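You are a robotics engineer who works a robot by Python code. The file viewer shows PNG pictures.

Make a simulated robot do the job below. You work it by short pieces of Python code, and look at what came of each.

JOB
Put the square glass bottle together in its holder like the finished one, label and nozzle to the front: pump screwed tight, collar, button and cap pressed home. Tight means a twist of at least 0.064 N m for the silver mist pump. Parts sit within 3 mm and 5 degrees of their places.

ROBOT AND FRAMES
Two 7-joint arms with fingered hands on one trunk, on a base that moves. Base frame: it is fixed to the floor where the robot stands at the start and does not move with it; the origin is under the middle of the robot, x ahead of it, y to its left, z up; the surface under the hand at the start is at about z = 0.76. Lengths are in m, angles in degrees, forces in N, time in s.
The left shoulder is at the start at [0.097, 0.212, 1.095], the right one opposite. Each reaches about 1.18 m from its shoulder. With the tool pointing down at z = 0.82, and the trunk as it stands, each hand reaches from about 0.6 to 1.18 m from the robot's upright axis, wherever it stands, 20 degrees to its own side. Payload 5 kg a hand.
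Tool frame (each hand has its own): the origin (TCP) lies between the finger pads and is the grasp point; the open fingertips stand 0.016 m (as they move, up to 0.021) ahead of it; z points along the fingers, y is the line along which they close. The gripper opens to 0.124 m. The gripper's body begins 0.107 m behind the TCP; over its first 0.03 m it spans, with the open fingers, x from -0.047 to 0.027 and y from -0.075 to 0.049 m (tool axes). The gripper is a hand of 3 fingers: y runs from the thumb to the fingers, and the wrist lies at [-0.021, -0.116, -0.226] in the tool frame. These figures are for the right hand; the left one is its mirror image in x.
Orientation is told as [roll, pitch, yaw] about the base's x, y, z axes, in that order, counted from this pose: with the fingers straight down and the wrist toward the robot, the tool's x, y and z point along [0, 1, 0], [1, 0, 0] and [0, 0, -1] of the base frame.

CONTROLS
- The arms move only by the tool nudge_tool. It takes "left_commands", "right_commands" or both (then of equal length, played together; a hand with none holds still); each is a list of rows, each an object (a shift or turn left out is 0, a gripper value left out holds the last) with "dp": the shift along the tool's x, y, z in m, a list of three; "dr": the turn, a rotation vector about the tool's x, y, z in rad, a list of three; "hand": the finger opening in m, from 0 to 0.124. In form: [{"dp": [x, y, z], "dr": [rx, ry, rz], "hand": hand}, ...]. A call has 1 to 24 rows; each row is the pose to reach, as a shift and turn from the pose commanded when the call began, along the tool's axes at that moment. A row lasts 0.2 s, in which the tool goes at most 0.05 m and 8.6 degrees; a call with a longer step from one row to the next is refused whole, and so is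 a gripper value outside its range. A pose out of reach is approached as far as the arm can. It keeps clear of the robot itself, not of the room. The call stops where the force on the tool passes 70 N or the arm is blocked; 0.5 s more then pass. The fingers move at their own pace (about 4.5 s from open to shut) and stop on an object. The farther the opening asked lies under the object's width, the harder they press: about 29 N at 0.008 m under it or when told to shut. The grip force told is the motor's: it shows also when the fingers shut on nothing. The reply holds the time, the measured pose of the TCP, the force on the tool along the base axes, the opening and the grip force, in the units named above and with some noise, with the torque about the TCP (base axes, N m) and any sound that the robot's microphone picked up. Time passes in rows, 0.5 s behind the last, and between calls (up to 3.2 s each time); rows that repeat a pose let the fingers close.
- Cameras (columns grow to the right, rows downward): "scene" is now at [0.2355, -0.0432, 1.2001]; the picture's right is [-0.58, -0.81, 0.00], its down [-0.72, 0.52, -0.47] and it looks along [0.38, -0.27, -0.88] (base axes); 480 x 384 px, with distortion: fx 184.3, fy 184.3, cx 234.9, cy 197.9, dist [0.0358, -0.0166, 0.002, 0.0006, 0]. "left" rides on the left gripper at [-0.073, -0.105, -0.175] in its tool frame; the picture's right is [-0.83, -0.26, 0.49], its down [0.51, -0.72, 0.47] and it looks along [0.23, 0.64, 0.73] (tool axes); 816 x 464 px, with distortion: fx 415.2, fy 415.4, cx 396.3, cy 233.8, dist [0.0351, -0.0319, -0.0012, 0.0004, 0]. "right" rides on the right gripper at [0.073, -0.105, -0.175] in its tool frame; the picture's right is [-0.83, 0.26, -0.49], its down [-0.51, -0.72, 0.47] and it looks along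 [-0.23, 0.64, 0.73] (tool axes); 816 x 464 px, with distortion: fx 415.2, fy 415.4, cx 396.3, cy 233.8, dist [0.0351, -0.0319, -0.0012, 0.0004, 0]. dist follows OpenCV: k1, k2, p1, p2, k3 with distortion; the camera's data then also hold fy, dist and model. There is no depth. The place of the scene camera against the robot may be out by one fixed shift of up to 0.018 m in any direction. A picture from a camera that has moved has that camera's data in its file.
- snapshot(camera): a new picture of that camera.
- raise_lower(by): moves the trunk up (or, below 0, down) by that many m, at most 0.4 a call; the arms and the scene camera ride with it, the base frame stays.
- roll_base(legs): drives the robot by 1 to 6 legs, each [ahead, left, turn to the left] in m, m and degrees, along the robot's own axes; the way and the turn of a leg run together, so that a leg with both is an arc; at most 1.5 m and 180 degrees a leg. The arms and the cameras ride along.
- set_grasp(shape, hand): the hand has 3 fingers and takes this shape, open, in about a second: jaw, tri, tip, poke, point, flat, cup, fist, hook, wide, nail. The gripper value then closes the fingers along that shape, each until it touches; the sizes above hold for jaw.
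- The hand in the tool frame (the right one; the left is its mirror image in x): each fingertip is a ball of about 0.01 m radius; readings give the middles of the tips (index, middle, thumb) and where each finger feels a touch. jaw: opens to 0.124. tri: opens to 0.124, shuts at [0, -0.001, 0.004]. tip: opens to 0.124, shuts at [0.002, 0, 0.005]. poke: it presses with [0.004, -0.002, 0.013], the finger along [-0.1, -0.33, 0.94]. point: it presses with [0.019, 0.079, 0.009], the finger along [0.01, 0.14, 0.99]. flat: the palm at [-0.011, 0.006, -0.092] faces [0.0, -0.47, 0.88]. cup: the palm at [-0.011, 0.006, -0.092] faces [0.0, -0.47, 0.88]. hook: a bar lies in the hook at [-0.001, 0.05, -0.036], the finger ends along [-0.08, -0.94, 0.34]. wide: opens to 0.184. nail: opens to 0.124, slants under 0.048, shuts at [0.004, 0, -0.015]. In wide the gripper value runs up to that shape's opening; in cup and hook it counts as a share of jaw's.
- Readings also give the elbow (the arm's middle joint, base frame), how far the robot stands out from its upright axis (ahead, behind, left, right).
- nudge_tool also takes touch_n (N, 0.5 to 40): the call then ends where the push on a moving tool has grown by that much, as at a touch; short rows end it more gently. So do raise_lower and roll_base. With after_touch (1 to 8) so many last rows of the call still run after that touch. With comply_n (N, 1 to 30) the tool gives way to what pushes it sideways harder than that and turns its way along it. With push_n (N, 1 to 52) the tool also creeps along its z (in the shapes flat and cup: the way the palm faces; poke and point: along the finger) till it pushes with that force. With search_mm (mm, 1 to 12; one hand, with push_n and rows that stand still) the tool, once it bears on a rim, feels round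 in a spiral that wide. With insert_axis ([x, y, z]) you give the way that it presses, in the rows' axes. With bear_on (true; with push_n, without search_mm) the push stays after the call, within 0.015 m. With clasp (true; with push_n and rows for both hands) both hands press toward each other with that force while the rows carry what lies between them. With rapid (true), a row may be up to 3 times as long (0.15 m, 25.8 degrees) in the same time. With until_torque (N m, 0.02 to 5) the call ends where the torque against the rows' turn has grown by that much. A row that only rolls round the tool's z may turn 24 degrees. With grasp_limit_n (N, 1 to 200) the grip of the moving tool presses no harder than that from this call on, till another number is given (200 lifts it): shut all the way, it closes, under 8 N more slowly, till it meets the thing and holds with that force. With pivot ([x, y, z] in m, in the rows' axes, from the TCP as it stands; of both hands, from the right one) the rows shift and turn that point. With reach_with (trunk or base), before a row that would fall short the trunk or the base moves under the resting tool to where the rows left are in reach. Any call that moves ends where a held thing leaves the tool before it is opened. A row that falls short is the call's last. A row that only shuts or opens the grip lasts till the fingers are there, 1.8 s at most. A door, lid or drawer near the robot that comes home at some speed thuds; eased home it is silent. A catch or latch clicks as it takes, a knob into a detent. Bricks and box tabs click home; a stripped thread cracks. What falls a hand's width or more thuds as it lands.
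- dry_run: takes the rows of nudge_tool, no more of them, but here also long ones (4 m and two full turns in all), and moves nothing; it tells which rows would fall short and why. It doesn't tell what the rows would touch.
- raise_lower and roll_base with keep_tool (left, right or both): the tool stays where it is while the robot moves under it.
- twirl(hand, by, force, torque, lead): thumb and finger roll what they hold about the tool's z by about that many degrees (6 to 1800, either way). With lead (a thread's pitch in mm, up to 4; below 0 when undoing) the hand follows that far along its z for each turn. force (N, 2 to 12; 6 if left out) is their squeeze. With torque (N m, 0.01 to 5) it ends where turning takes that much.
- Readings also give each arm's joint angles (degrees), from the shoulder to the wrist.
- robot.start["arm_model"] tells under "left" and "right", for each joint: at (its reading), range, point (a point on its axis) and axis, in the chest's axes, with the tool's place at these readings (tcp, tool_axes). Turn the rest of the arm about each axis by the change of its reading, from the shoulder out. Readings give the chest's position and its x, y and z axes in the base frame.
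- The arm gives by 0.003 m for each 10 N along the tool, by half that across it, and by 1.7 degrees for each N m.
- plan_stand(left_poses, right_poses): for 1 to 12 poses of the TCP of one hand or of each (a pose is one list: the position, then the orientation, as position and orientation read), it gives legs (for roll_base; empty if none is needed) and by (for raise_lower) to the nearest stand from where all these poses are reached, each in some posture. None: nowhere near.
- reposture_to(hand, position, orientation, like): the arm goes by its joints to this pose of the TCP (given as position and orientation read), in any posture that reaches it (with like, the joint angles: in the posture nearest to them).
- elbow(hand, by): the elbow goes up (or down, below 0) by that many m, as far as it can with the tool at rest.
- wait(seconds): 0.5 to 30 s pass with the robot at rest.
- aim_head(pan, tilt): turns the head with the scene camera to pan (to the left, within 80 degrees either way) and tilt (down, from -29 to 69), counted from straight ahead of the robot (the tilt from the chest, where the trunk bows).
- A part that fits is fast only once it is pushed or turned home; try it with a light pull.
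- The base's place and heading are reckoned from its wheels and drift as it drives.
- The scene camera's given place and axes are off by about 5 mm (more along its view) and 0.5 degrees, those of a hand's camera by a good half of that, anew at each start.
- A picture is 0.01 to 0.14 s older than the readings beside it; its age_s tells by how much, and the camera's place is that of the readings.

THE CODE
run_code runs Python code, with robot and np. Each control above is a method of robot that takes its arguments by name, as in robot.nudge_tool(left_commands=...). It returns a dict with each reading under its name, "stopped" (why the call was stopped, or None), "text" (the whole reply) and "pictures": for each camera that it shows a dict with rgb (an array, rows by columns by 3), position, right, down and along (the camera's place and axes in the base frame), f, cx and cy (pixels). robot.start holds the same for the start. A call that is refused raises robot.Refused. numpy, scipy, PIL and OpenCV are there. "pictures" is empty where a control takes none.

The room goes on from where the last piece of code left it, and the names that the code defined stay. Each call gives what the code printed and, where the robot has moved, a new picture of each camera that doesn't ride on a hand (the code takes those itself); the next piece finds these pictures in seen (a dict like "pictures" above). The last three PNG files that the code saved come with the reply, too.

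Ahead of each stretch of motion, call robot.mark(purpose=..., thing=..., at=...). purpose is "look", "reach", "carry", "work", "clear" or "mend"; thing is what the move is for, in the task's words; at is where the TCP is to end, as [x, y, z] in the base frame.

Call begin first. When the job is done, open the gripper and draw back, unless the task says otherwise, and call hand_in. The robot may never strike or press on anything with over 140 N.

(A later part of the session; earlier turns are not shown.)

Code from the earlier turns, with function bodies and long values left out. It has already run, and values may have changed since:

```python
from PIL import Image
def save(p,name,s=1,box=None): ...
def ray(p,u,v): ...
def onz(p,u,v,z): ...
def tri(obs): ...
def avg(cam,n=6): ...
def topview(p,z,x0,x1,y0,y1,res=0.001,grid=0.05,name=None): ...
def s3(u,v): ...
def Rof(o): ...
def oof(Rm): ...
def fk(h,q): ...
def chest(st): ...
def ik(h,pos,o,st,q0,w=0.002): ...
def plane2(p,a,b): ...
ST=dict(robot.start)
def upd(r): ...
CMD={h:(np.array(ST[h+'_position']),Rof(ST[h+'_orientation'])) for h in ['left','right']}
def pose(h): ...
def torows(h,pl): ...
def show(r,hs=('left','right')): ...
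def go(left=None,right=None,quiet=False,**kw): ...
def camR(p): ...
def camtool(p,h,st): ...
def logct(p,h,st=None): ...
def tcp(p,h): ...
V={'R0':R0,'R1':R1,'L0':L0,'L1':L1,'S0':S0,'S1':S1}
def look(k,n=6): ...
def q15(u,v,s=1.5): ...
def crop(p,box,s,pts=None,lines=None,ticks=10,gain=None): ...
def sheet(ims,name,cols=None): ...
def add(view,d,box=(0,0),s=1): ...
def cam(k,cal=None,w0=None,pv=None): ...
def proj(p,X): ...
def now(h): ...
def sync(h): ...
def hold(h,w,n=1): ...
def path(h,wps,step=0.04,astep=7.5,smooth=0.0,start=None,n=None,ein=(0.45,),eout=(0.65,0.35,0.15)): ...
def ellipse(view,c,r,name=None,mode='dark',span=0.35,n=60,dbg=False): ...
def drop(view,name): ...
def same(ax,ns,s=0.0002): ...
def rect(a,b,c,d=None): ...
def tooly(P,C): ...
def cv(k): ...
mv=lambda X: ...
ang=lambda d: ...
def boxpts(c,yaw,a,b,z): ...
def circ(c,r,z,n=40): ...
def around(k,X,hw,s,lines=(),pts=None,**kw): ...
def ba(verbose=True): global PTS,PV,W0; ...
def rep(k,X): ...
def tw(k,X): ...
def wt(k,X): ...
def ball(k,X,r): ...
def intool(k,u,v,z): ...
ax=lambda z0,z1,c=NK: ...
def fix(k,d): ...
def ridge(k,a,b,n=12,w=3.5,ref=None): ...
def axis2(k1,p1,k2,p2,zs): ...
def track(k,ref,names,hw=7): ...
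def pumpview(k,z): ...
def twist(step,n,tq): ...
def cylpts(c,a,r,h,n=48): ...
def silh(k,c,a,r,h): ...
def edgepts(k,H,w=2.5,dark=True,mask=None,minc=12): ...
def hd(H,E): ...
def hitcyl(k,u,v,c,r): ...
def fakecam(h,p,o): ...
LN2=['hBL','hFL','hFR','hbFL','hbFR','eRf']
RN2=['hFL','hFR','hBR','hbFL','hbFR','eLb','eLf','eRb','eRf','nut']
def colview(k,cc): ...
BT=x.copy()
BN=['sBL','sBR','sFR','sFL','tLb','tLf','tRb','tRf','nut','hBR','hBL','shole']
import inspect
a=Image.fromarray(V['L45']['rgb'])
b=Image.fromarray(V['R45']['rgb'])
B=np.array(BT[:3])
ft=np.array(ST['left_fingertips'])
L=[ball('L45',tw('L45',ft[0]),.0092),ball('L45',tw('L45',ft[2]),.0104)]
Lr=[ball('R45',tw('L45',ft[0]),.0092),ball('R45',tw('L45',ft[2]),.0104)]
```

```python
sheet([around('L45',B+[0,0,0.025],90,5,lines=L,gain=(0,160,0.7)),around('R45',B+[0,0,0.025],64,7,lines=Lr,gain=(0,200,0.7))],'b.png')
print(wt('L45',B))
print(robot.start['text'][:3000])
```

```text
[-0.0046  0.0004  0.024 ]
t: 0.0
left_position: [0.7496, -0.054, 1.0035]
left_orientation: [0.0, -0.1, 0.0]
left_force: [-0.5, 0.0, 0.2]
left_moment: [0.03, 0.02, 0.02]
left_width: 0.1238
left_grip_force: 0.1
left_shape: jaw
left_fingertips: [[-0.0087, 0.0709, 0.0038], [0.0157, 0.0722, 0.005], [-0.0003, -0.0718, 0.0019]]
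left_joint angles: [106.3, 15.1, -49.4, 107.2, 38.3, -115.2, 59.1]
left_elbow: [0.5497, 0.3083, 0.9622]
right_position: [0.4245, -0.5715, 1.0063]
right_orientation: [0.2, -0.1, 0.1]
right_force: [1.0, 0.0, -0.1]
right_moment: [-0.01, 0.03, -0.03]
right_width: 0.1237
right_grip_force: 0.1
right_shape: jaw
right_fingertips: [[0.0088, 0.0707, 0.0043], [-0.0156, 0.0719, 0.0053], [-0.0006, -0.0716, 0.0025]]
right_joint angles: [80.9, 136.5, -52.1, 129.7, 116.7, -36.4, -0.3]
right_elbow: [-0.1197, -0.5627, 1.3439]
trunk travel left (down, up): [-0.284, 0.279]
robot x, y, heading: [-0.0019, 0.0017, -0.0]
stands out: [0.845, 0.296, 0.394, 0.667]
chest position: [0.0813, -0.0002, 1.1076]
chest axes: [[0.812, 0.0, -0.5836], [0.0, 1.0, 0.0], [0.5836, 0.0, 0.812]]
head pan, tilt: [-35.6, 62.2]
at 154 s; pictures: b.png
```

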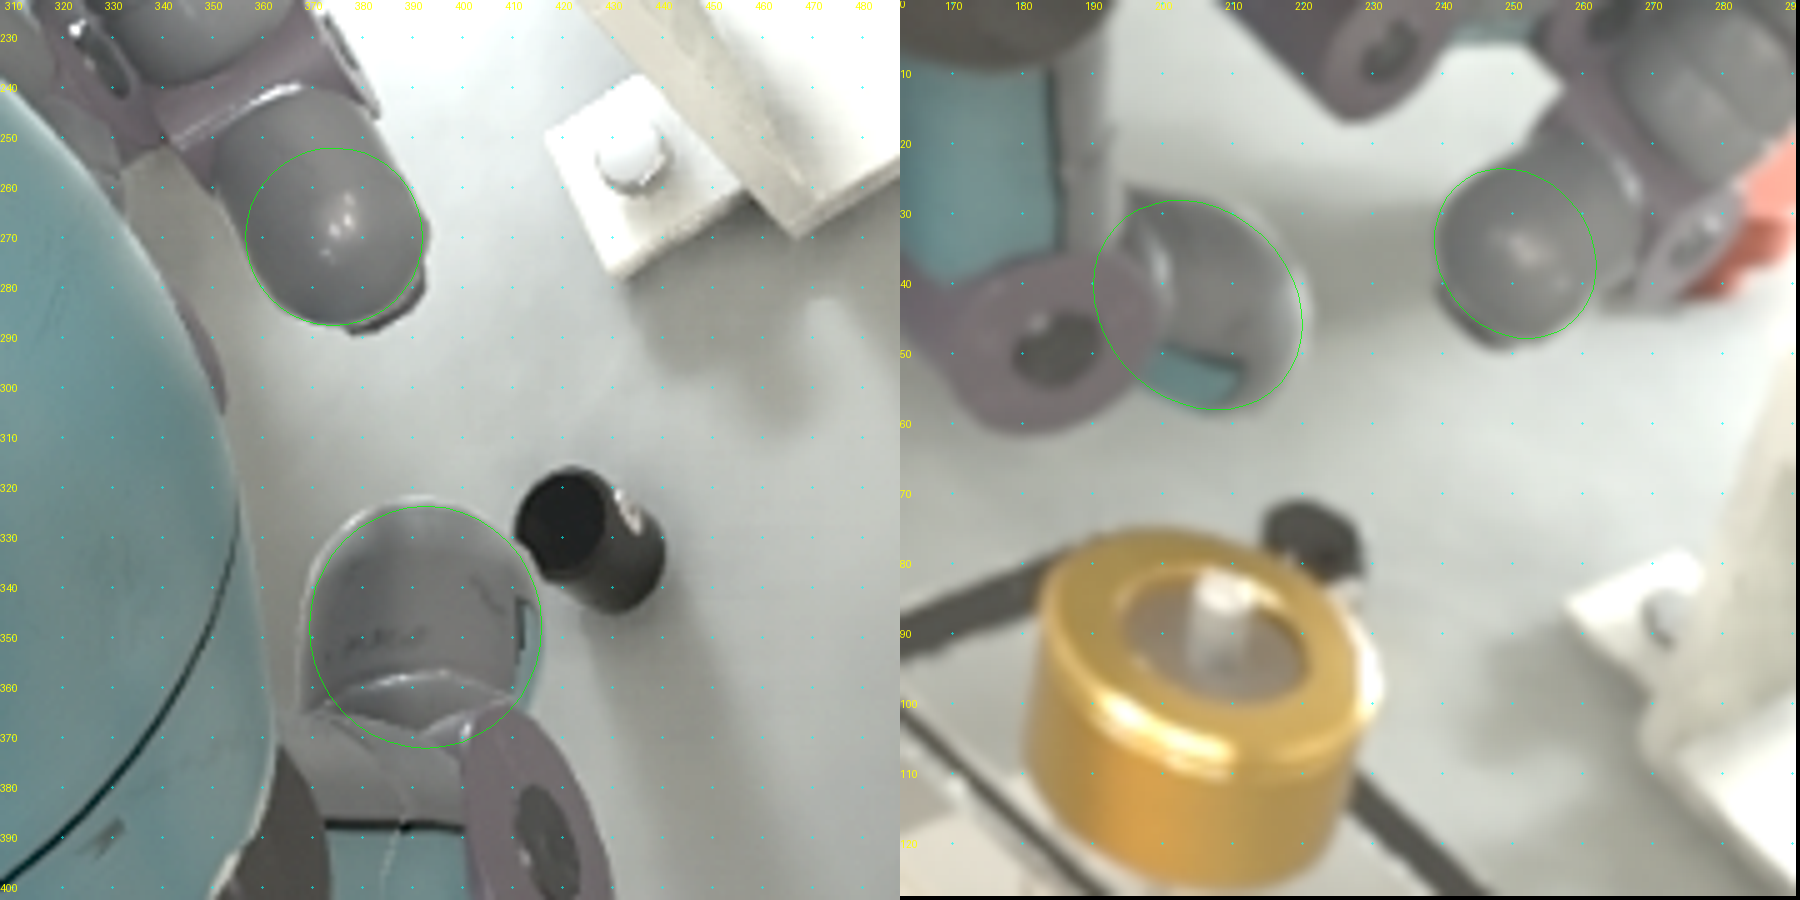

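```python
RL=CMD['left'][1]
p=CMD['left'][0]+RL@np.array([-0.0009,0.0004,0])
robot.mark(purpose='reach',thing='button',at=[float(p[0]),float(p[1]),0.757])
pl=path('left',[([p[0],p[1],0.7595],RL)],step=0.008)
r=go(left=pl+[pl[-1]]*2,touch_n=4)
look(46);track('L46','L42',BN);track('R46','R42',RN2)
ft=np.array(ST['left_fingertips'])
def fb(k,kl,ft): return [ball(k,tw(kl,ft[0]),.0092),ball(k,tw(kl,ft[2]),.0104)]
print('button in tool',wt('L46',B),'tips',tw('L46',ft[0]),tw('L46',ft[2]))
sheet([around('L46',B,75,6,lines=fb('L46','L46',ft)+list(cylpts(B,[0,0,1],.0062,.0132)),gain=(0,160,0.7)),around('R46',B,56,8,lines=fb('R46','L46',ft),gain=(0,200,0.7))],'b.png')
```

```text
t 156.5 stopped: None
   left_position: [0.4941, -0.4126, 0.7594]
   left_orientation: [0.1, 0.2, -10.0]
   left_force: [-0.7, -0.6, 0.2]
   left_mean force: [-0.39, -0.21, 0.42]
   left_moment: [-0.02, 0.03, 0.01]
   left_width: 0.0229
   left_grip_force: 0.1
   left_shape: nail
   left_fingertips: [[-0.0042, 0.0218, -0.0142], [0.0131, -0.0046, -0.0565], [-0.0028, -0.0231, -0.016]]
   left_joint angles: [114.8, -3.4, -92.0, 88.4, 42.6, -84.2, 84.5]
   left_elbow: [0.3635, 0.0694, 1.0041]
   left joints allow a turn about the tool's z of: [160.0, -80.0]
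   robot x, y, heading: [-0.2005, -0.0735, -0.1]
   chest position: [-0.1169, -0.0787, 1.106]
right tcp [ 0.3341 -0.6323  0.8781] [0.03 0.06 9.65] cmd [ 0.335 -0.63   0.877] [ 0.  0. 10.]
left tcp [ 0.4921 -0.4127  0.7593] [ 0.18  0.3  -9.99] cmd [ 0.4933 -0.4145  0.7595] [  0.   0. -10.]
['sFR', 'sFL', 'tLb', 'tLf', 'tRb', 'tRf', 'shole'] L46 pose fix [ 0.8  0.  -0.3 -1.1 -0.4  0.6] res [-0.1 -0.   0.   0.2  0.2 -0.1  0.1  0.1 -0.1 -0.1 -0.2 -0.2  0.1  0.1]
['hFL', 'hFR', 'hBR', 'hbFL', 'hbFR', 'eLb', 'eLf', 'eRb', 'eRf', 'nut'] R46 pose fix [-0.2 -0.1 -0.5 -0.2  0.7 -0.3] res [ 0.1 -0.1  0.1  0.1 -0.1 -0.  -0.1  0.  -0.1 -0.1  0.1  0.1  0.1 -0.
 -0.1  0.1 -0.  -0.  -0.   0. ]
button in tool [-0.0038  0.0007 -0.0137] tips [ 0.5137 -0.4207  0.7731] [ 0.4697 -0.4116  0.7751]
at 157 s; pictures: scene, b.png
```

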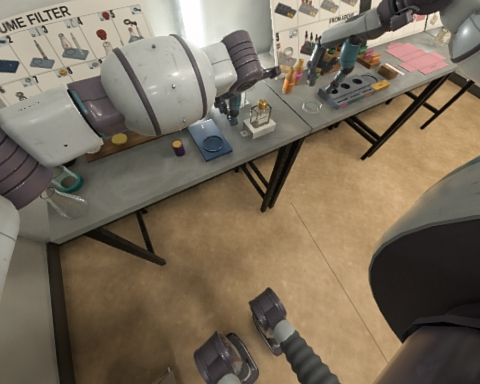

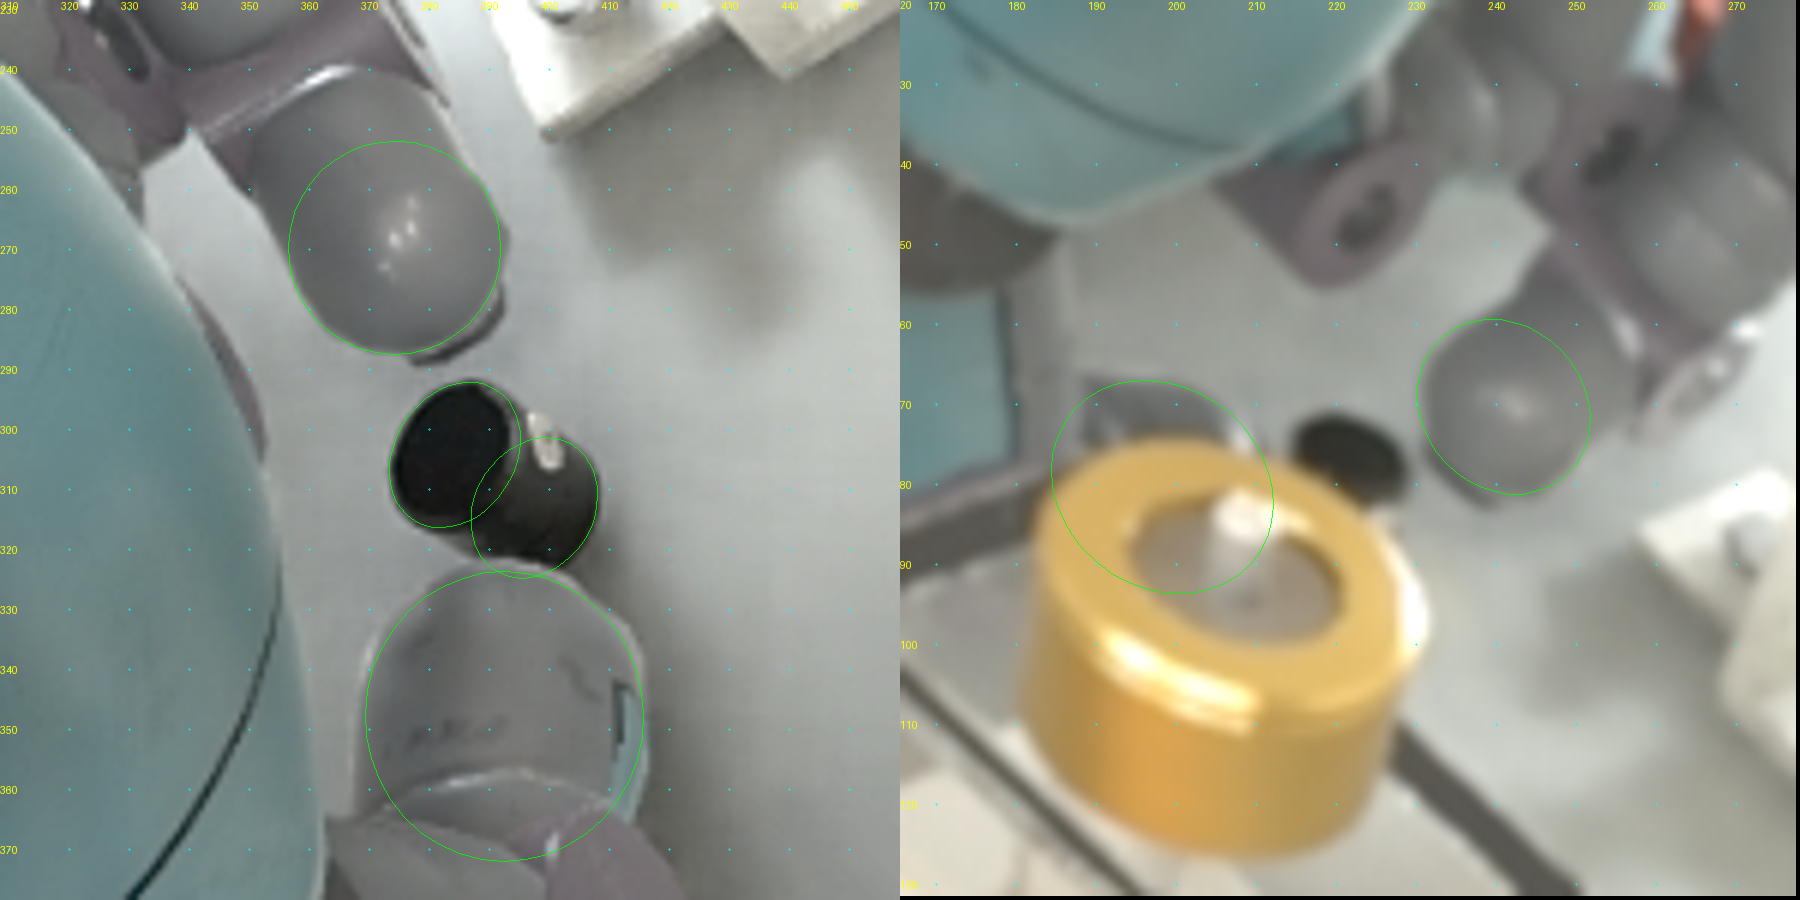

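```python
p=CMD['left'][0]+RL@np.array([0,0.0005,0])
p0=CMD['left'][0].copy()
pl=[(np.r_[p0[:2]+(p[:2]-p0[:2])*min(1,(i+1)/3),0.7595-0.0006*(i+1)],RL,None) for i in range(11)]
r=go(left=pl,touch_n=2.0)
look(47);track('L47','L42',BN);track('R47','R42',RN2)
ft=np.array(ST['left_fingertips'])
print('button in tool',wt('L47',B),'tips',tw('L47',ft[0]),tw('L47',ft[2]))
sheet([around('L47',B,75,6,lines=fb('L47','L47',ft)+list(cylpts(B,[0,0,1],.0062,.0132)),gain=(0,160,0.7)),around('R47',B,56,8,lines=fb('R47','L47',ft),gain=(0,200,0.7))],'b.png')
```

```text
t 159.3 stopped: stopped in row 11 (left hand): the force on the tool changed by as much as was asked; the commanded pose now lies on the row's line, as far along as the tool got
   left_position: [0.4948, -0.4136, 0.7554]
   left_orientation: [0.1, 0.2, -10.1]
   left_force: [-1.9, -0.4, 1.8]
   left_moment: [-0.03, 0.0, -0.01]
   left_width: 0.0237
   left_grip_force: 0.0
   left_shape: nail
   left_fingertips: [[-0.005, 0.0203, -0.0146], [0.0131, -0.0046, -0.0565], [-0.0028, -0.0231, -0.016]]
   left_touch: [[-0.0101, 0.0159, -0.0056], -, -]
   left_joint angles: [114.5, -3.5, -92.0, 88.1, 42.2, -84.0, 84.5]
   left_elbow: [0.3645, 0.0692, 1.0031]
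   left joints allow a turn about the tool's z of: [160.0, -70.0]
   robot x, y, heading: [-0.2005, -0.0735, -0.1]
   chest position: [-0.1172, -0.0786, 1.1061]
   stopped in row 11 (left hand): the force on the tool changed by as much as was asked; the commanded pose now lies on the row's line, as far along as the tool got
right tcp [ 0.3339 -0.6323  0.8782] [0.03 0.05 9.65] cmd [ 0.335 -0.63   0.877] [ 0.  0. 10.]
left tcp [ 0.495  -0.4137  0.7553] [  0.14   0.25 -10.12] cmd [ 0.4948 -0.4136  0.7554] [  0.1   0.2 -10.1]
['sFR', 'sFL', 'tLb', 'tLf', 'tRb', 'tRf', 'nut', 'shole'] L47 pose fix [-0.8  0.1  0.1 -0.8  0.5  1.8] res [ 0.  -0.3  0.   0.2 -0.2  0.2  0.   0.3  0.  -0.1 -0.1 -0.3  0.  -0.2
  0.2  0.2]
['hFL', 'hFR', 'hBR', 'hbFL', 'hbFR', 'eLb', 'eLf', 'eRb', 'eRf', 'nut'] R47 pose fix [-0.3 -0.  -0.6 -0.1  0.7 -0.4] res [ 0.2 -0.1  0.   0.2 -0.1 -0.2 -0.1  0.1 -0.2 -0.   0.2  0.   0.1  0.
 -0.1  0.  -0.   0.  -0.1  0. ]
button in tool [-0.0033 -0.0005 -0.0174] tips [ 0.5131 -0.422   0.7698] [ 0.4708 -0.4123  0.7714]
at 159 s; pictures: scene, b.png
```

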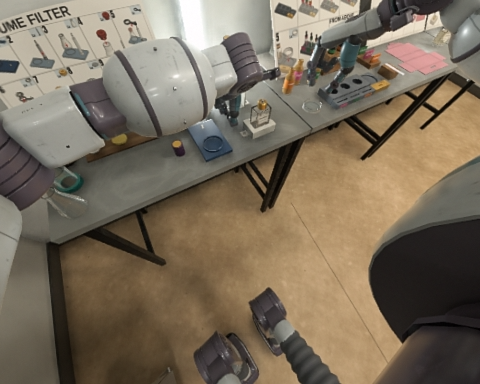

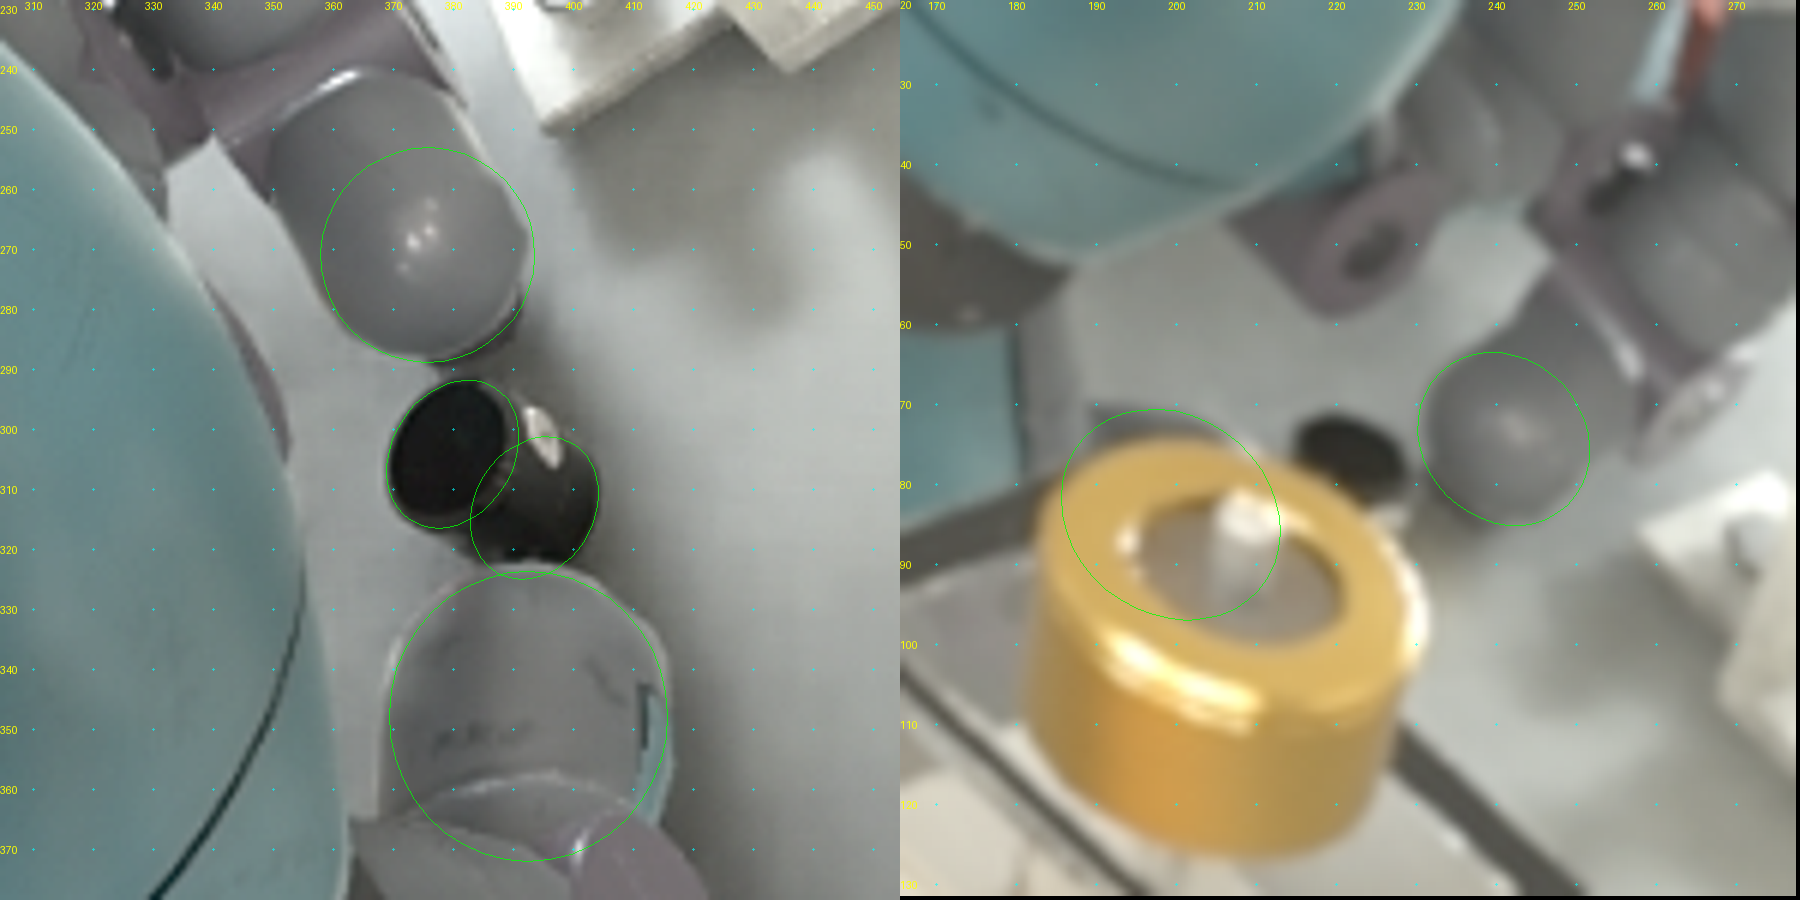

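```python
p,Rm=CMD['left'];q=p+Rm@np.array([0,-0.0003,0])+[0,0,0.0004]
r=go(left=[(q,Rm,None)]+[(q,Rm,0.0)]*5,grasp_limit_n=5)
look(48);track('L48','L42',BN);track('R48','R42',RN2)
ft=np.array(ST['left_fingertips'])
print('button in tool',wt('L48',B),'tips',tw('L48',ft[0]),tw('L48',ft[2]))
sheet([around('L48',B,45,10,lines=list(cylpts(B,[0,0,1],.0062,.0132)),gain=(0,160,0.7)),around('R48',B,45,10,lines=fb('R48','L48',ft)+list(cylpts(B,[0,0,1],.0062,.0132))[:1],gain=(0,200,0.7))],'b.png')
```

```text
t 161.3 stopped: None
   left_position: [0.4938, -0.4136, 0.7546]
   left_orientation: [0.1, 0.2, -10.0]
   left_force: [0.6, 0.3, -0.2]
   left_mean force: [0.12, -0.2, -0.26]
   left_moment: [0.01, -0.02, 0.0]
   left_width: 0.0083
   left_grip_force: 4.8
   left_shape: nail
   left_fingertips: [[-0.0058, 0.0128, -0.0137], [0.0111, -0.0044, -0.0681], [-0.0035, -0.0172, -0.0172]]
   left_touch: [[-0.0053, 0.0046, -0.0148], -, [-0.0025, -0.0087, -0.0175]]
   left_joint angles: [114.5, -3.4, -92.0, 88.3, 42.2, -84.1, 84.5]
   left_elbow: [0.3645, 0.0692, 1.0031]
   left joints allow a turn about the tool's z of: [160.0, -80.0]
   robot x, y, heading: [-0.2004, -0.0735, -0.1]
   chest position: [-0.1169, -0.0787, 1.106]
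right tcp [ 0.334  -0.6323  0.8781] [0.03 0.06 9.65] cmd [ 0.335 -0.63   0.877] [ 0.  0. 10.]
left tcp [ 0.4933 -0.4117  0.7555] [  0.23   0.26 -10.04] cmd [ 0.4945 -0.4135  0.7558] [  0.1   0.2 -10.1]
['sFL', 'tLb', 'tLf', 'tRb', 'tRf', 'nut', 'shole'] L48 pose fix [ 0.2 -1.  -0.4 -2.   0.3  0.6] res [ 0.1  0.1 -0.1  0.2  0.   0.2  0.2 -0.2  0.2 -0.3 -0.3 -0.2  0.   0.1]
['hFL', 'hFR', 'hBR', 'hbFL', 'hbFR', 'eLb', 'eLf', 'eRb', 'eRf', 'nut'] R48 pose fix [-0.3 -0.1 -0.5 -0.2  0.7 -0.3] res [ 0.1 -0.1  0.1  0.1 -0.  -0.  -0.1 -0.1 -0.1 -0.1  0.1  0.1  0.1  0.
 -0.1  0.1 -0.  -0.  -0.   0. ]
button in tool [-0.0037  0.0002 -0.0177] tips [ 0.505  -0.421   0.7686] [ 0.4759 -0.4135  0.7723]
at 161 s; pictures: scene, b.png
```

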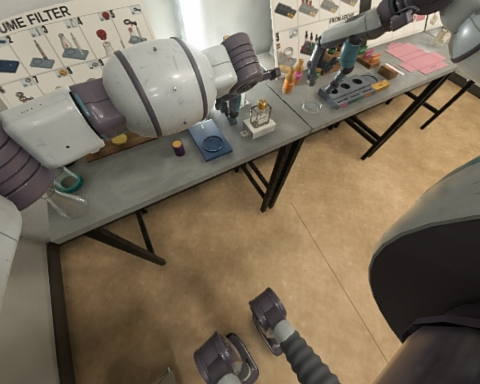

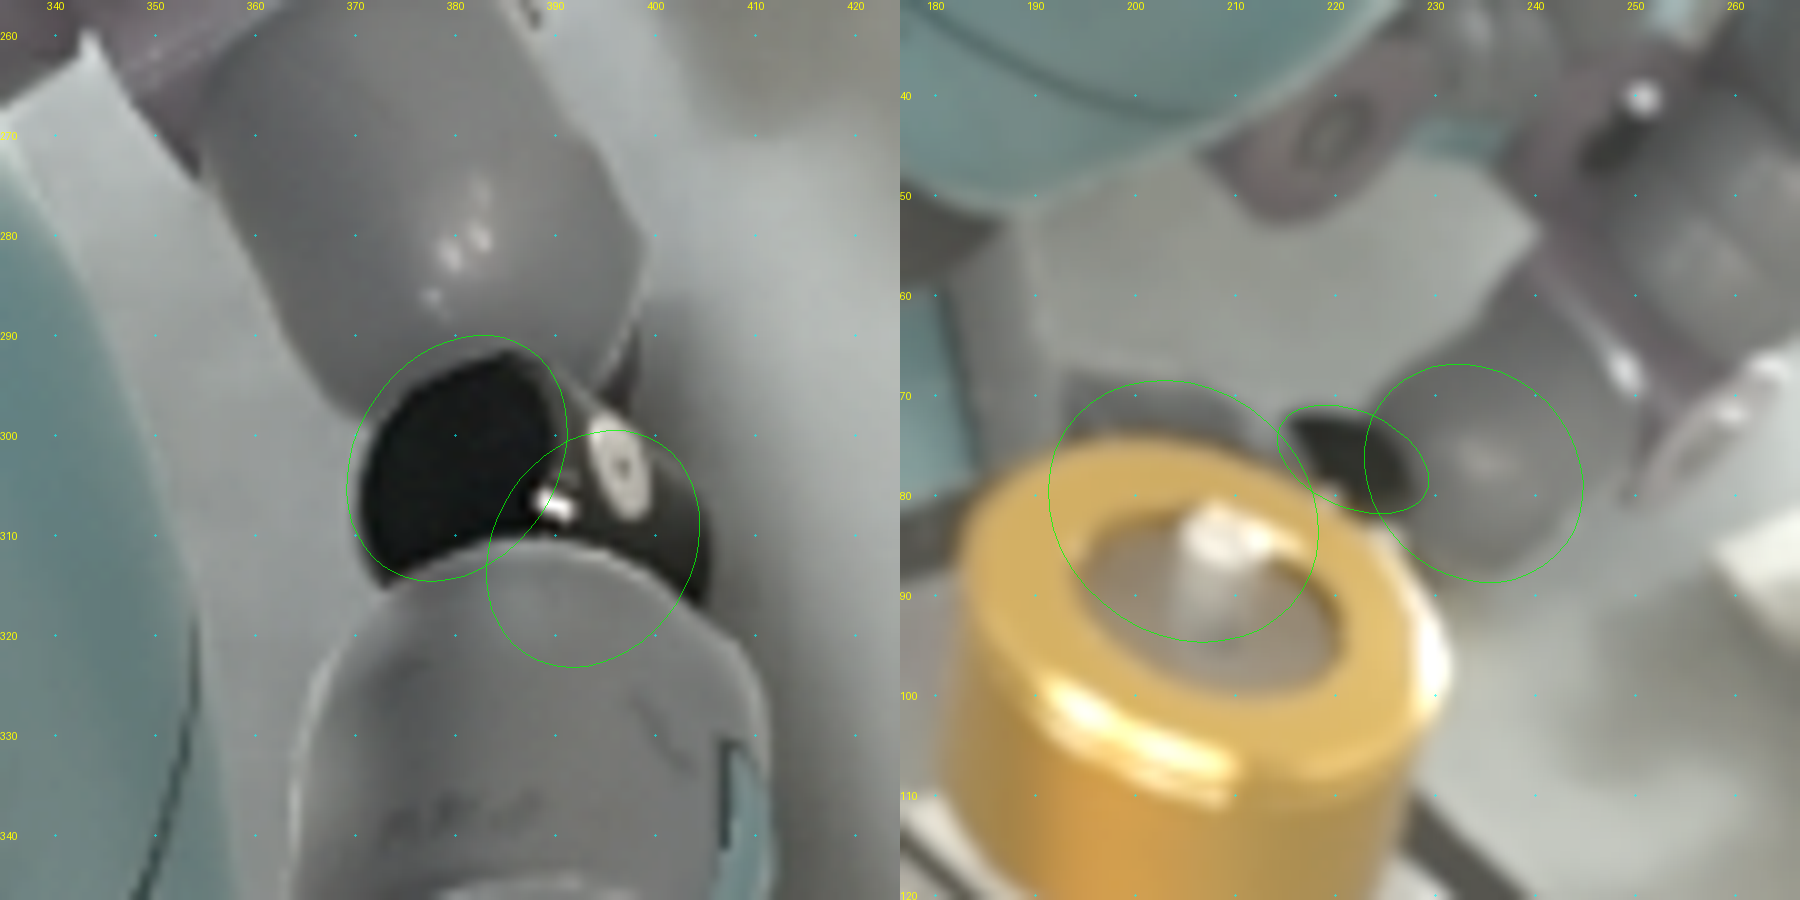

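```python
robot.mark(purpose='carry',thing='button',at=[0.398,-0.468,0.86])
p,Rm=CMD['left']
r=go(left=[(p+[0,0,dz],Rm,None) for dz in (0.002,0.006,0.011,0.015,0.017)])
look(49);track('L49','L42',BN);track('R49','R42',RN2)
ft=np.array(ST['left_fingertips'])
bt=np.array([-0.0040,-0.0010,-0.0177]);B2=tw('L49',bt)
sheet([around('L49',B2,45,10,lines=list(cylpts(B2,[0,0,1],.0062,.0132)),gain=(0,160,0.7)),around('R49',B2,45,10,lines=list(cylpts(B2,[0,0,1],.0062,.0132)),gain=(0,200,0.7))],'b.png')
```

```text
t 162.6 stopped: None
   left_position: [0.4938, -0.4128, 0.7737]
   left_orientation: [0.1, 0.2, -10.0]
   left_force: [-0.1, 1.1, 0.8]
   left_moment: [0.02, -0.02, -0.02]
   left_width: 0.0083
   left_grip_force: 5.2
   left_shape: nail
   left_fingertips: [[-0.0058, 0.0128, -0.0137], [0.0111, -0.0044, -0.0681], [-0.0035, -0.0172, -0.0172]]
   left_touch: [[-0.0052, 0.0056, -0.015], -, [-0.0029, -0.0085, -0.0167]]
   left_joint angles: [115.3, -3.3, -90.7, 88.9, 43.0, -85.3, 83.9]
   left_elbow: [0.3672, 0.0709, 1.0079]
   left joints allow a turn about the tool's z of: [160.0, -80.0]
   robot x, y, heading: [-0.2005, -0.0735, -0.1]
   chest position: [-0.117, -0.0787, 1.106]
right tcp [ 0.334  -0.6323  0.8781] [0.03 0.06 9.65] cmd [ 0.335 -0.63   0.877] [ 0.  0. 10.]
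left tcp [ 0.4931 -0.413   0.7735] [  0.08   0.24 -10.  ] cmd [ 0.4945 -0.4135  0.7728] [  0.1   0.2 -10.1]
['sFR', 'sFL', 'tLb', 'tLf', 'tRb', 'tRf', 'nut', 'hBR', 'hBL', 'shole'] L49 pose fix [ 0.2  0.1 -0.1  0.1 -0.2  0.5] res [ 0.3  0.2 -0.1  0.  -0.1  0.2  0.  -0.1  0.1  0.  -0.2 -0.1 -0.1 -0.
  0.3  0.  -0.1 -0.2 -0.2  0. ]
['hFL', 'hFR', 'hBR', 'hbFL', 'hbFR', 'eLb', 'eLf', 'eRb', 'eRf', 'nut'] R49 pose fix [-0.3 -0.1 -0.4 -0.3  0.8  0.1] res [ 0.1 -0.2  0.2  0.1 -0.1 -0.1  0.  -0.  -0.  -0.1  0.1  0.1 -0.2  0.2
 -0.1  0.  -0.1  0.   0.   0. ]
at 163 s; pictures: scene, b.png
```

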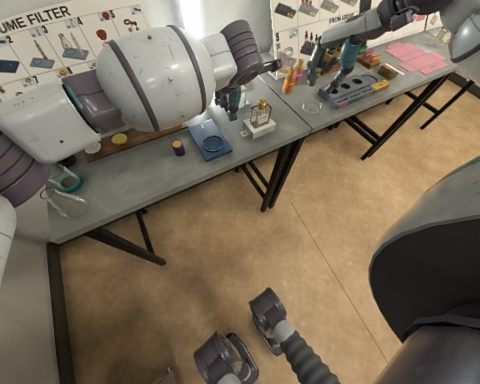

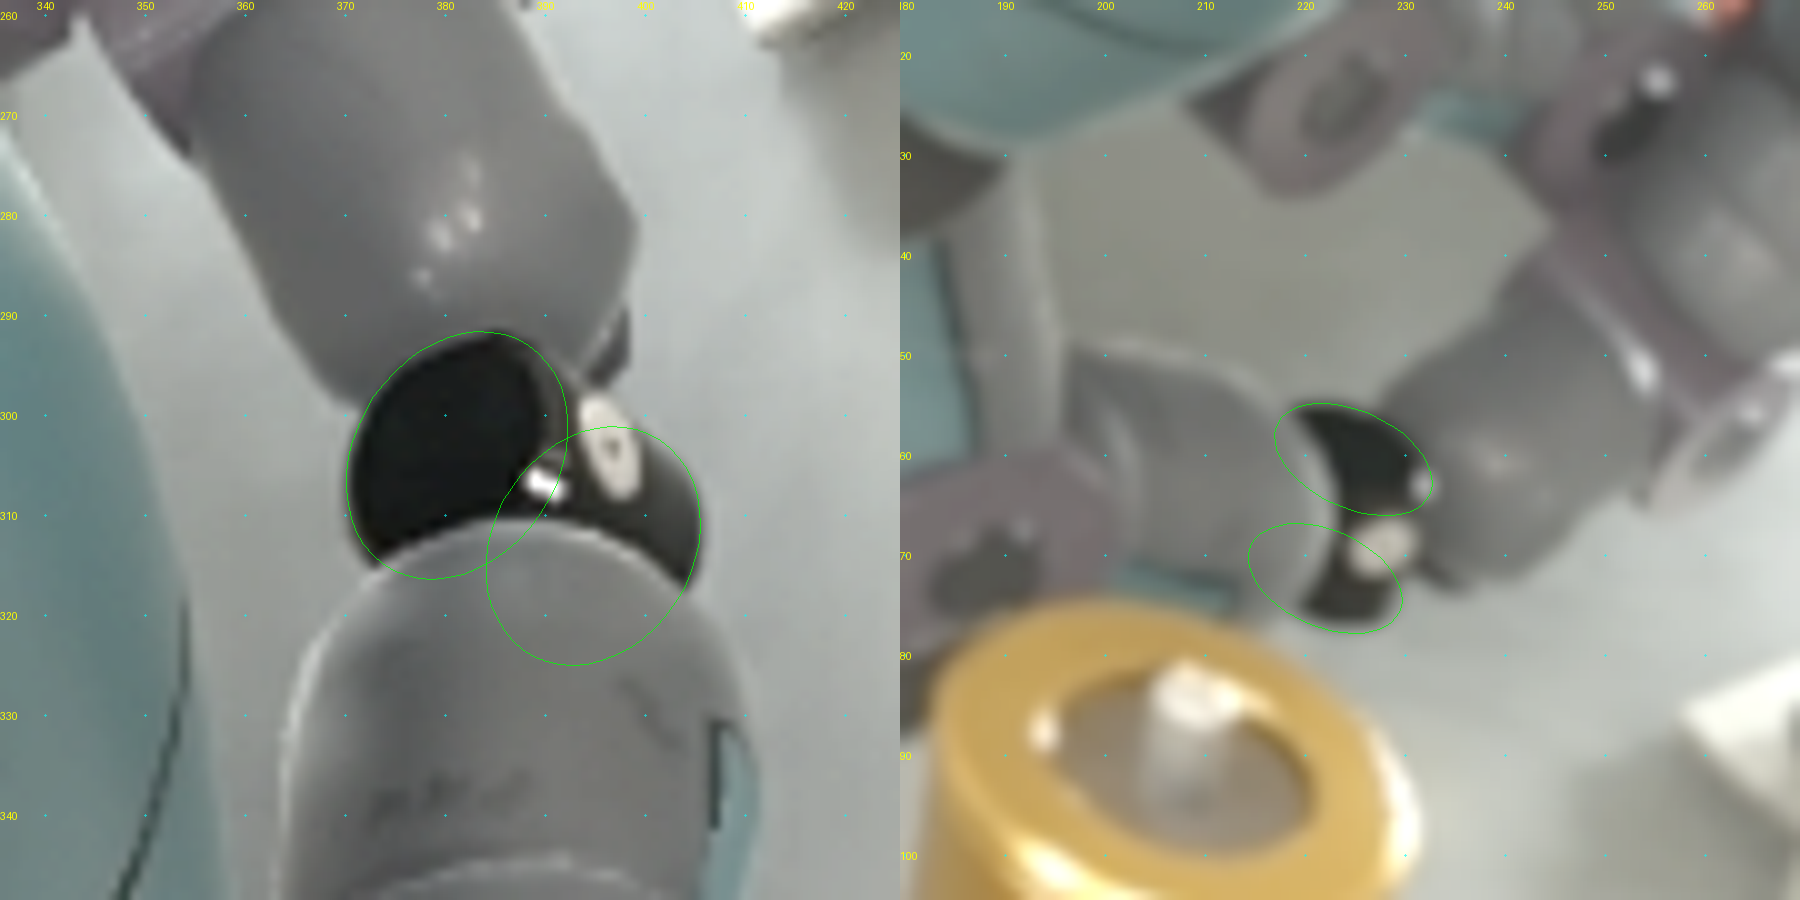

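```python
def blob(k,u,v,hw=7,thr=0.5):
    from scipy.ndimage import label,zoom
    g=V[k]['rgb'].astype(float)[int(v)-hw:int(v)+hw+1,int(u)-hw:int(u)+hw+1].mean(2)
    s=8;G=np.array(Image.fromarray(g.astype(np.float32)).resize((g.shape[1]*s,g.shape[0]*s),Image.BICUBIC))
    hi=np.percentile(G[(hw-3)*s:(hw+4)*s,(hw-3)*s:(hw+4)*s],90)
    from scipy.ndimage import binary_fill_holes
    M=binary_fill_holes(G>hi*thr);lb,n=label(M);M=lb==lb[int((v-int(v)+hw+.5)*s),int((u-int(u)+hw+.5)*s)]
    yy,xx=np.nonzero(M);P=np.stack([(xx+.5)/s-.5+int(u)-hw,(yy+.5)/s-.5+int(v)-hw],1)
    w,e=np.linalg.eigh(np.cov(P.T));return P.mean(0),2*np.sqrt(w),ang(e[:,1])
for k,uv in (('L49',(396.6,303.2)),('R49',(227.8,69.3)),('L48',(396.6,303.2)),('L47',(395,301)),('L46',(399.5,302))):
    for thr in (0.65,0.8):
        c,ax,an=blob(k,*uv,thr=thr);C=B2 if k[1:]=='49' else (tw('L48',bt) if k=='L48' else B)
        print(k,thr,c.round(2),ax.round(2),round(an,1),[np.round(hitcyl(k,*c,C,r)-np.array([0,C[2]]),4) for r in (.0062,.0064,.0066)])
cL=blob('L49',396.6,303.2,thr=.7)[0];cR=blob('R49',227.8,69.3,thr=.8)[0]
X,res=tri([(cv('L49'),*cL),(cv('R49'),*cR)]);print(X,res,X-B2,ang(X-B2),np.linalg.norm((X-B2)[:2]))
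```

```text
L49 0.65 [398.64 300.76] [4.67 6.51] 125.1 [array([-80.9949,  -0.0084]), array([-87.7432,  -0.0074]), array([-92.39  ,  -0.0066])]
L49 0.8 [396.48 302.52] [2.13 4.97] 69.6 [array([-108.7799,   -0.0042]), array([-110.8627,   -0.0038]), array([-112.7457,   -0.0034])]
R49 0.65 [227.93  69.16] [2.45 3.29] 154.0 [array([-112.3291,   -0.0034]), array([-113.7013,   -0.0032]), array([-114.9687,   -0.003 ])]
R49 0.8 [227.91  69.17] [2.01 2.82] 151.4 [array([-112.5334,   -0.0034]), array([-113.8956,   -0.0032]), array([-115.154,   -0.003])]
L48 0.65 [396.44 302.71] [2.4  5.38] 69.1 [array([-110.0782,   -0.0041]), array([-112.0679,   -0.0037]), array([-113.8727,   -0.0033])]
L48 0.8 [396.38 302.61] [2.1  5.03] 68.5 [array([-109.7449,   -0.004 ]), array([-111.758 ,   -0.0036]), array([-113.5824,   -0.0033])]
L47 0.65 [394.9  300.83] [2.09 5.4 ] 64.2 [array([-98.6372,  -0.0043]), array([-101.6272,   -0.0038]), array([-104.2301,   -0.0034])]
L47 0.8 [395.04 301.03] [8.97 9.16] 153.8 [array([-99.3991,  -0.0044]), array([-102.304 ,   -0.0039]), array([-104.8431,   -0.0035])]
L46 0.65 [401.11 299.22] [5.89 6.22] 91.8 [array([-69.8284,  -0.0089]), array([-69.8284,  -0.0089]), array([-69.8284,  -0.0089])]
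L46 0.8 [397.83 303.76] [6.63 9.95] -146.5 [array([-118.9404,   -0.0026]), array([-120.407 ,   -0.0022]), array([-121.7584,   -0.0019])]
[ 0.4864 -0.4247  0.7911] [array([-0.1,  1.2]), array([ 0.7, -0. ])] [-0.0053 -0.008  -0.    ] -123.58725331104843 0.009628456475437086
at 163 s; pictures: none, as the robot has not moved
```

```python
S2=PTS['stem2'].copy()
Rt=Rof([0,0,-85])
bb=bt+[0,0,0.0132]
err=tw('L49',[0,0,0])-CMD['left'][0];print('true-cmd',err)
tgt=np.r_[S2[:2],0.8617+0.008]-Rt@bb
tgt[:2]-=err[:2]*0.7
print(tgt)
p,Rm=CMD['left']
pl=path('left',[(p+[-0.003,0.003,0.062],[0,0,-10]),([0.465,-0.425,0.885],[0,0,-35]),([tgt[0]+0.006,tgt[1]+0.004,0.888],[0,0,-80]),(tgt,Rt)],step=0.02,astep=7,smooth=1.0)
print(len(pl));
for q in pl: print(q[0].round(4),oof(q[1]).round(1))
d=robot.dry_run(left_commands=torows('left',pl));print(d['text'][:600])
```

```text
true-cmd [-0.0012  0.0007  0.0006]
[ 0.3993 -0.4693  0.8652]
17
[ 0.4941 -0.4131  0.7816] [  0.1   0.2 -10.1]
[ 0.4931 -0.4122  0.8011] [  0.1   0.1 -10.1]
[ 0.4919 -0.4114  0.8205] [  0.   0. -10.]
[ 0.4885 -0.4124  0.8377] [  0.    0.  -11.9]
[ 0.4822 -0.4156  0.8524] [  0.    0.  -18.8]
[ 0.4749 -0.4196  0.8662] [  0.    0.  -25.6]
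[ 0.4674 -0.4238  0.8782] [  0.    0.  -32.5]
[ 0.4591 -0.429   0.8845] [  0.    0.  -39.3]
[ 0.4502 -0.435   0.8857] [  0.    0.  -46.2]
[ 0.4411 -0.4412  0.8862] [  0.    0.  -53.1]
[ 0.432  -0.4473  0.8867] [  0.    0.  -59.9]
[ 0.4229 -0.4534  0.8871] [  0.    0.  -66.8]
[ 0.4138 -0.4596  0.8874] [  0.    0.  -73.6]
[ 0.4061 -0.4648  0.8819] [  0.    0.  -80.3]
[ 0.4018 -0.4677  0.8745] [  0.   0. -83.]
[ 0.4001 -0.4688  0.868 ] [  0.    0.  -84.4]
[ 0.3993 -0.4693  0.8652] [  0.   0. -85.]
every row is in reach
left fingertips at the last pose, as now bent (base frame): [[0.394, -0.483, 0.879], [0.41, -0.464, 0.933], [0.394, -0.452, 0.882]]
at 163 s; pictures: scene
```

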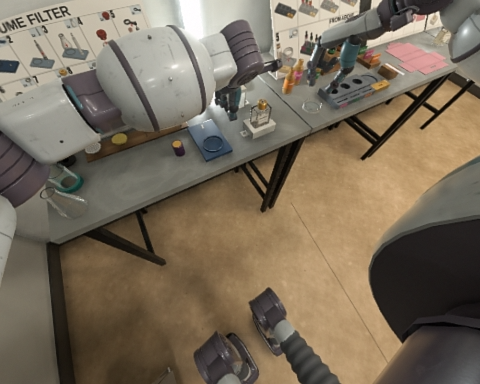

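```python
r=go(left=pl,touch_n=None) if False else go(left=pl)
look(50);track('L50','L36',LN2);track('R50','R42',RN2)
B2=tw('L50',bt);print('button top',B2,'stem',S2)
def pic(k,B2,ax=[0,0,1],hw=45,s=10,name='b.png'):
    ls=list(cylpts(B2,ax,.0062,.0132))+[circ(S2,.0019,S2[2]),circ(S2,.0071,.856)]
    sheet([around('L%d'%k,S2+[0,0,.006],hw,s,lines=ls,gain=(0,200,0.7)),around('R%d'%k,S2+[0,0,.006],hw,s,lines=ls,gain=(0,230,0.7))],name)
pic(50,B2)
sheet([Image.fromarray(V['L50']['rgb']),Image.fromarray(V['R50']['rgb'])],'a.png',1)
```

```text
t 166.3 stopped: None
   left_position: [0.3986, -0.4685, 0.8648]
   left_orientation: [-0.1, 0.1, -84.7]
   left_force: [-0.4, 0.3, -0.4]
   left_moment: [-0.03, 0.0, 0.02]
   left_width: 0.0083
   left_grip_force: 4.9
   left_shape: nail
   left_fingertips: [[-0.0058, 0.0128, -0.0137], [0.0111, -0.0044, -0.0681], [-0.0035, -0.0172, -0.0172]]
   left_touch: [[-0.0049, 0.0052, -0.0149], -, [-0.0027, -0.0087, -0.0159]]
   left_joint angles: [117.7, -1.4, -81.9, 89.5, 78.4, -61.4, 5.8]
   left_elbow: [0.3717, 0.087, 1.0315]
   left joints allow a turn about the tool's z of: [90.0, -120.0]
   robot x, y, heading: [-0.2005, -0.0735, -0.1]
   chest position: [-0.1166, -0.0782, 1.1063]
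right tcp [ 0.3341 -0.6323  0.878 ] [0.03 0.07 9.65] cmd [ 0.335 -0.63   0.877] [ 0.  0. 10.]
left tcp [ 0.3978 -0.4677  0.8648] [ -0.12   0.12 -84.71] cmd [ 0.3993 -0.4693  0.8652] [  0.   0. -85.]
['hBL', 'hFL', 'hFR', 'hbFL', 'hbFR', 'eRf'] L50 pose fix [-0.1 -0.1 -0.3 -0.1  0.1  0.6] res [ 0.1 -0.2  0.1  0.  -0.   0.3  0.2  0.1 -0.5 -0.7  0.   0.4]
['hFL', 'hFR', 'hBR', 'hbFL', 'hbFR', 'eLb', 'eLf', 'eRb', 'eRf', 'nut'] R50 pose fix [-0.3 -0.1 -0.4 -0.4  0.8  0.3] res [ 0.  -0.1  0.1  0.1  0.1 -0.   0.1  0.  -0.  -0.1  0.1  0.  -0.3  0.2
 -0.   0.  -0.  -0.1 -0.   0. ]
button top [ 0.3937 -0.4671  0.8822] stem [ 0.3945 -0.4682  0.8615]
at 166 s; pictures: scene, b.png, a.png
```

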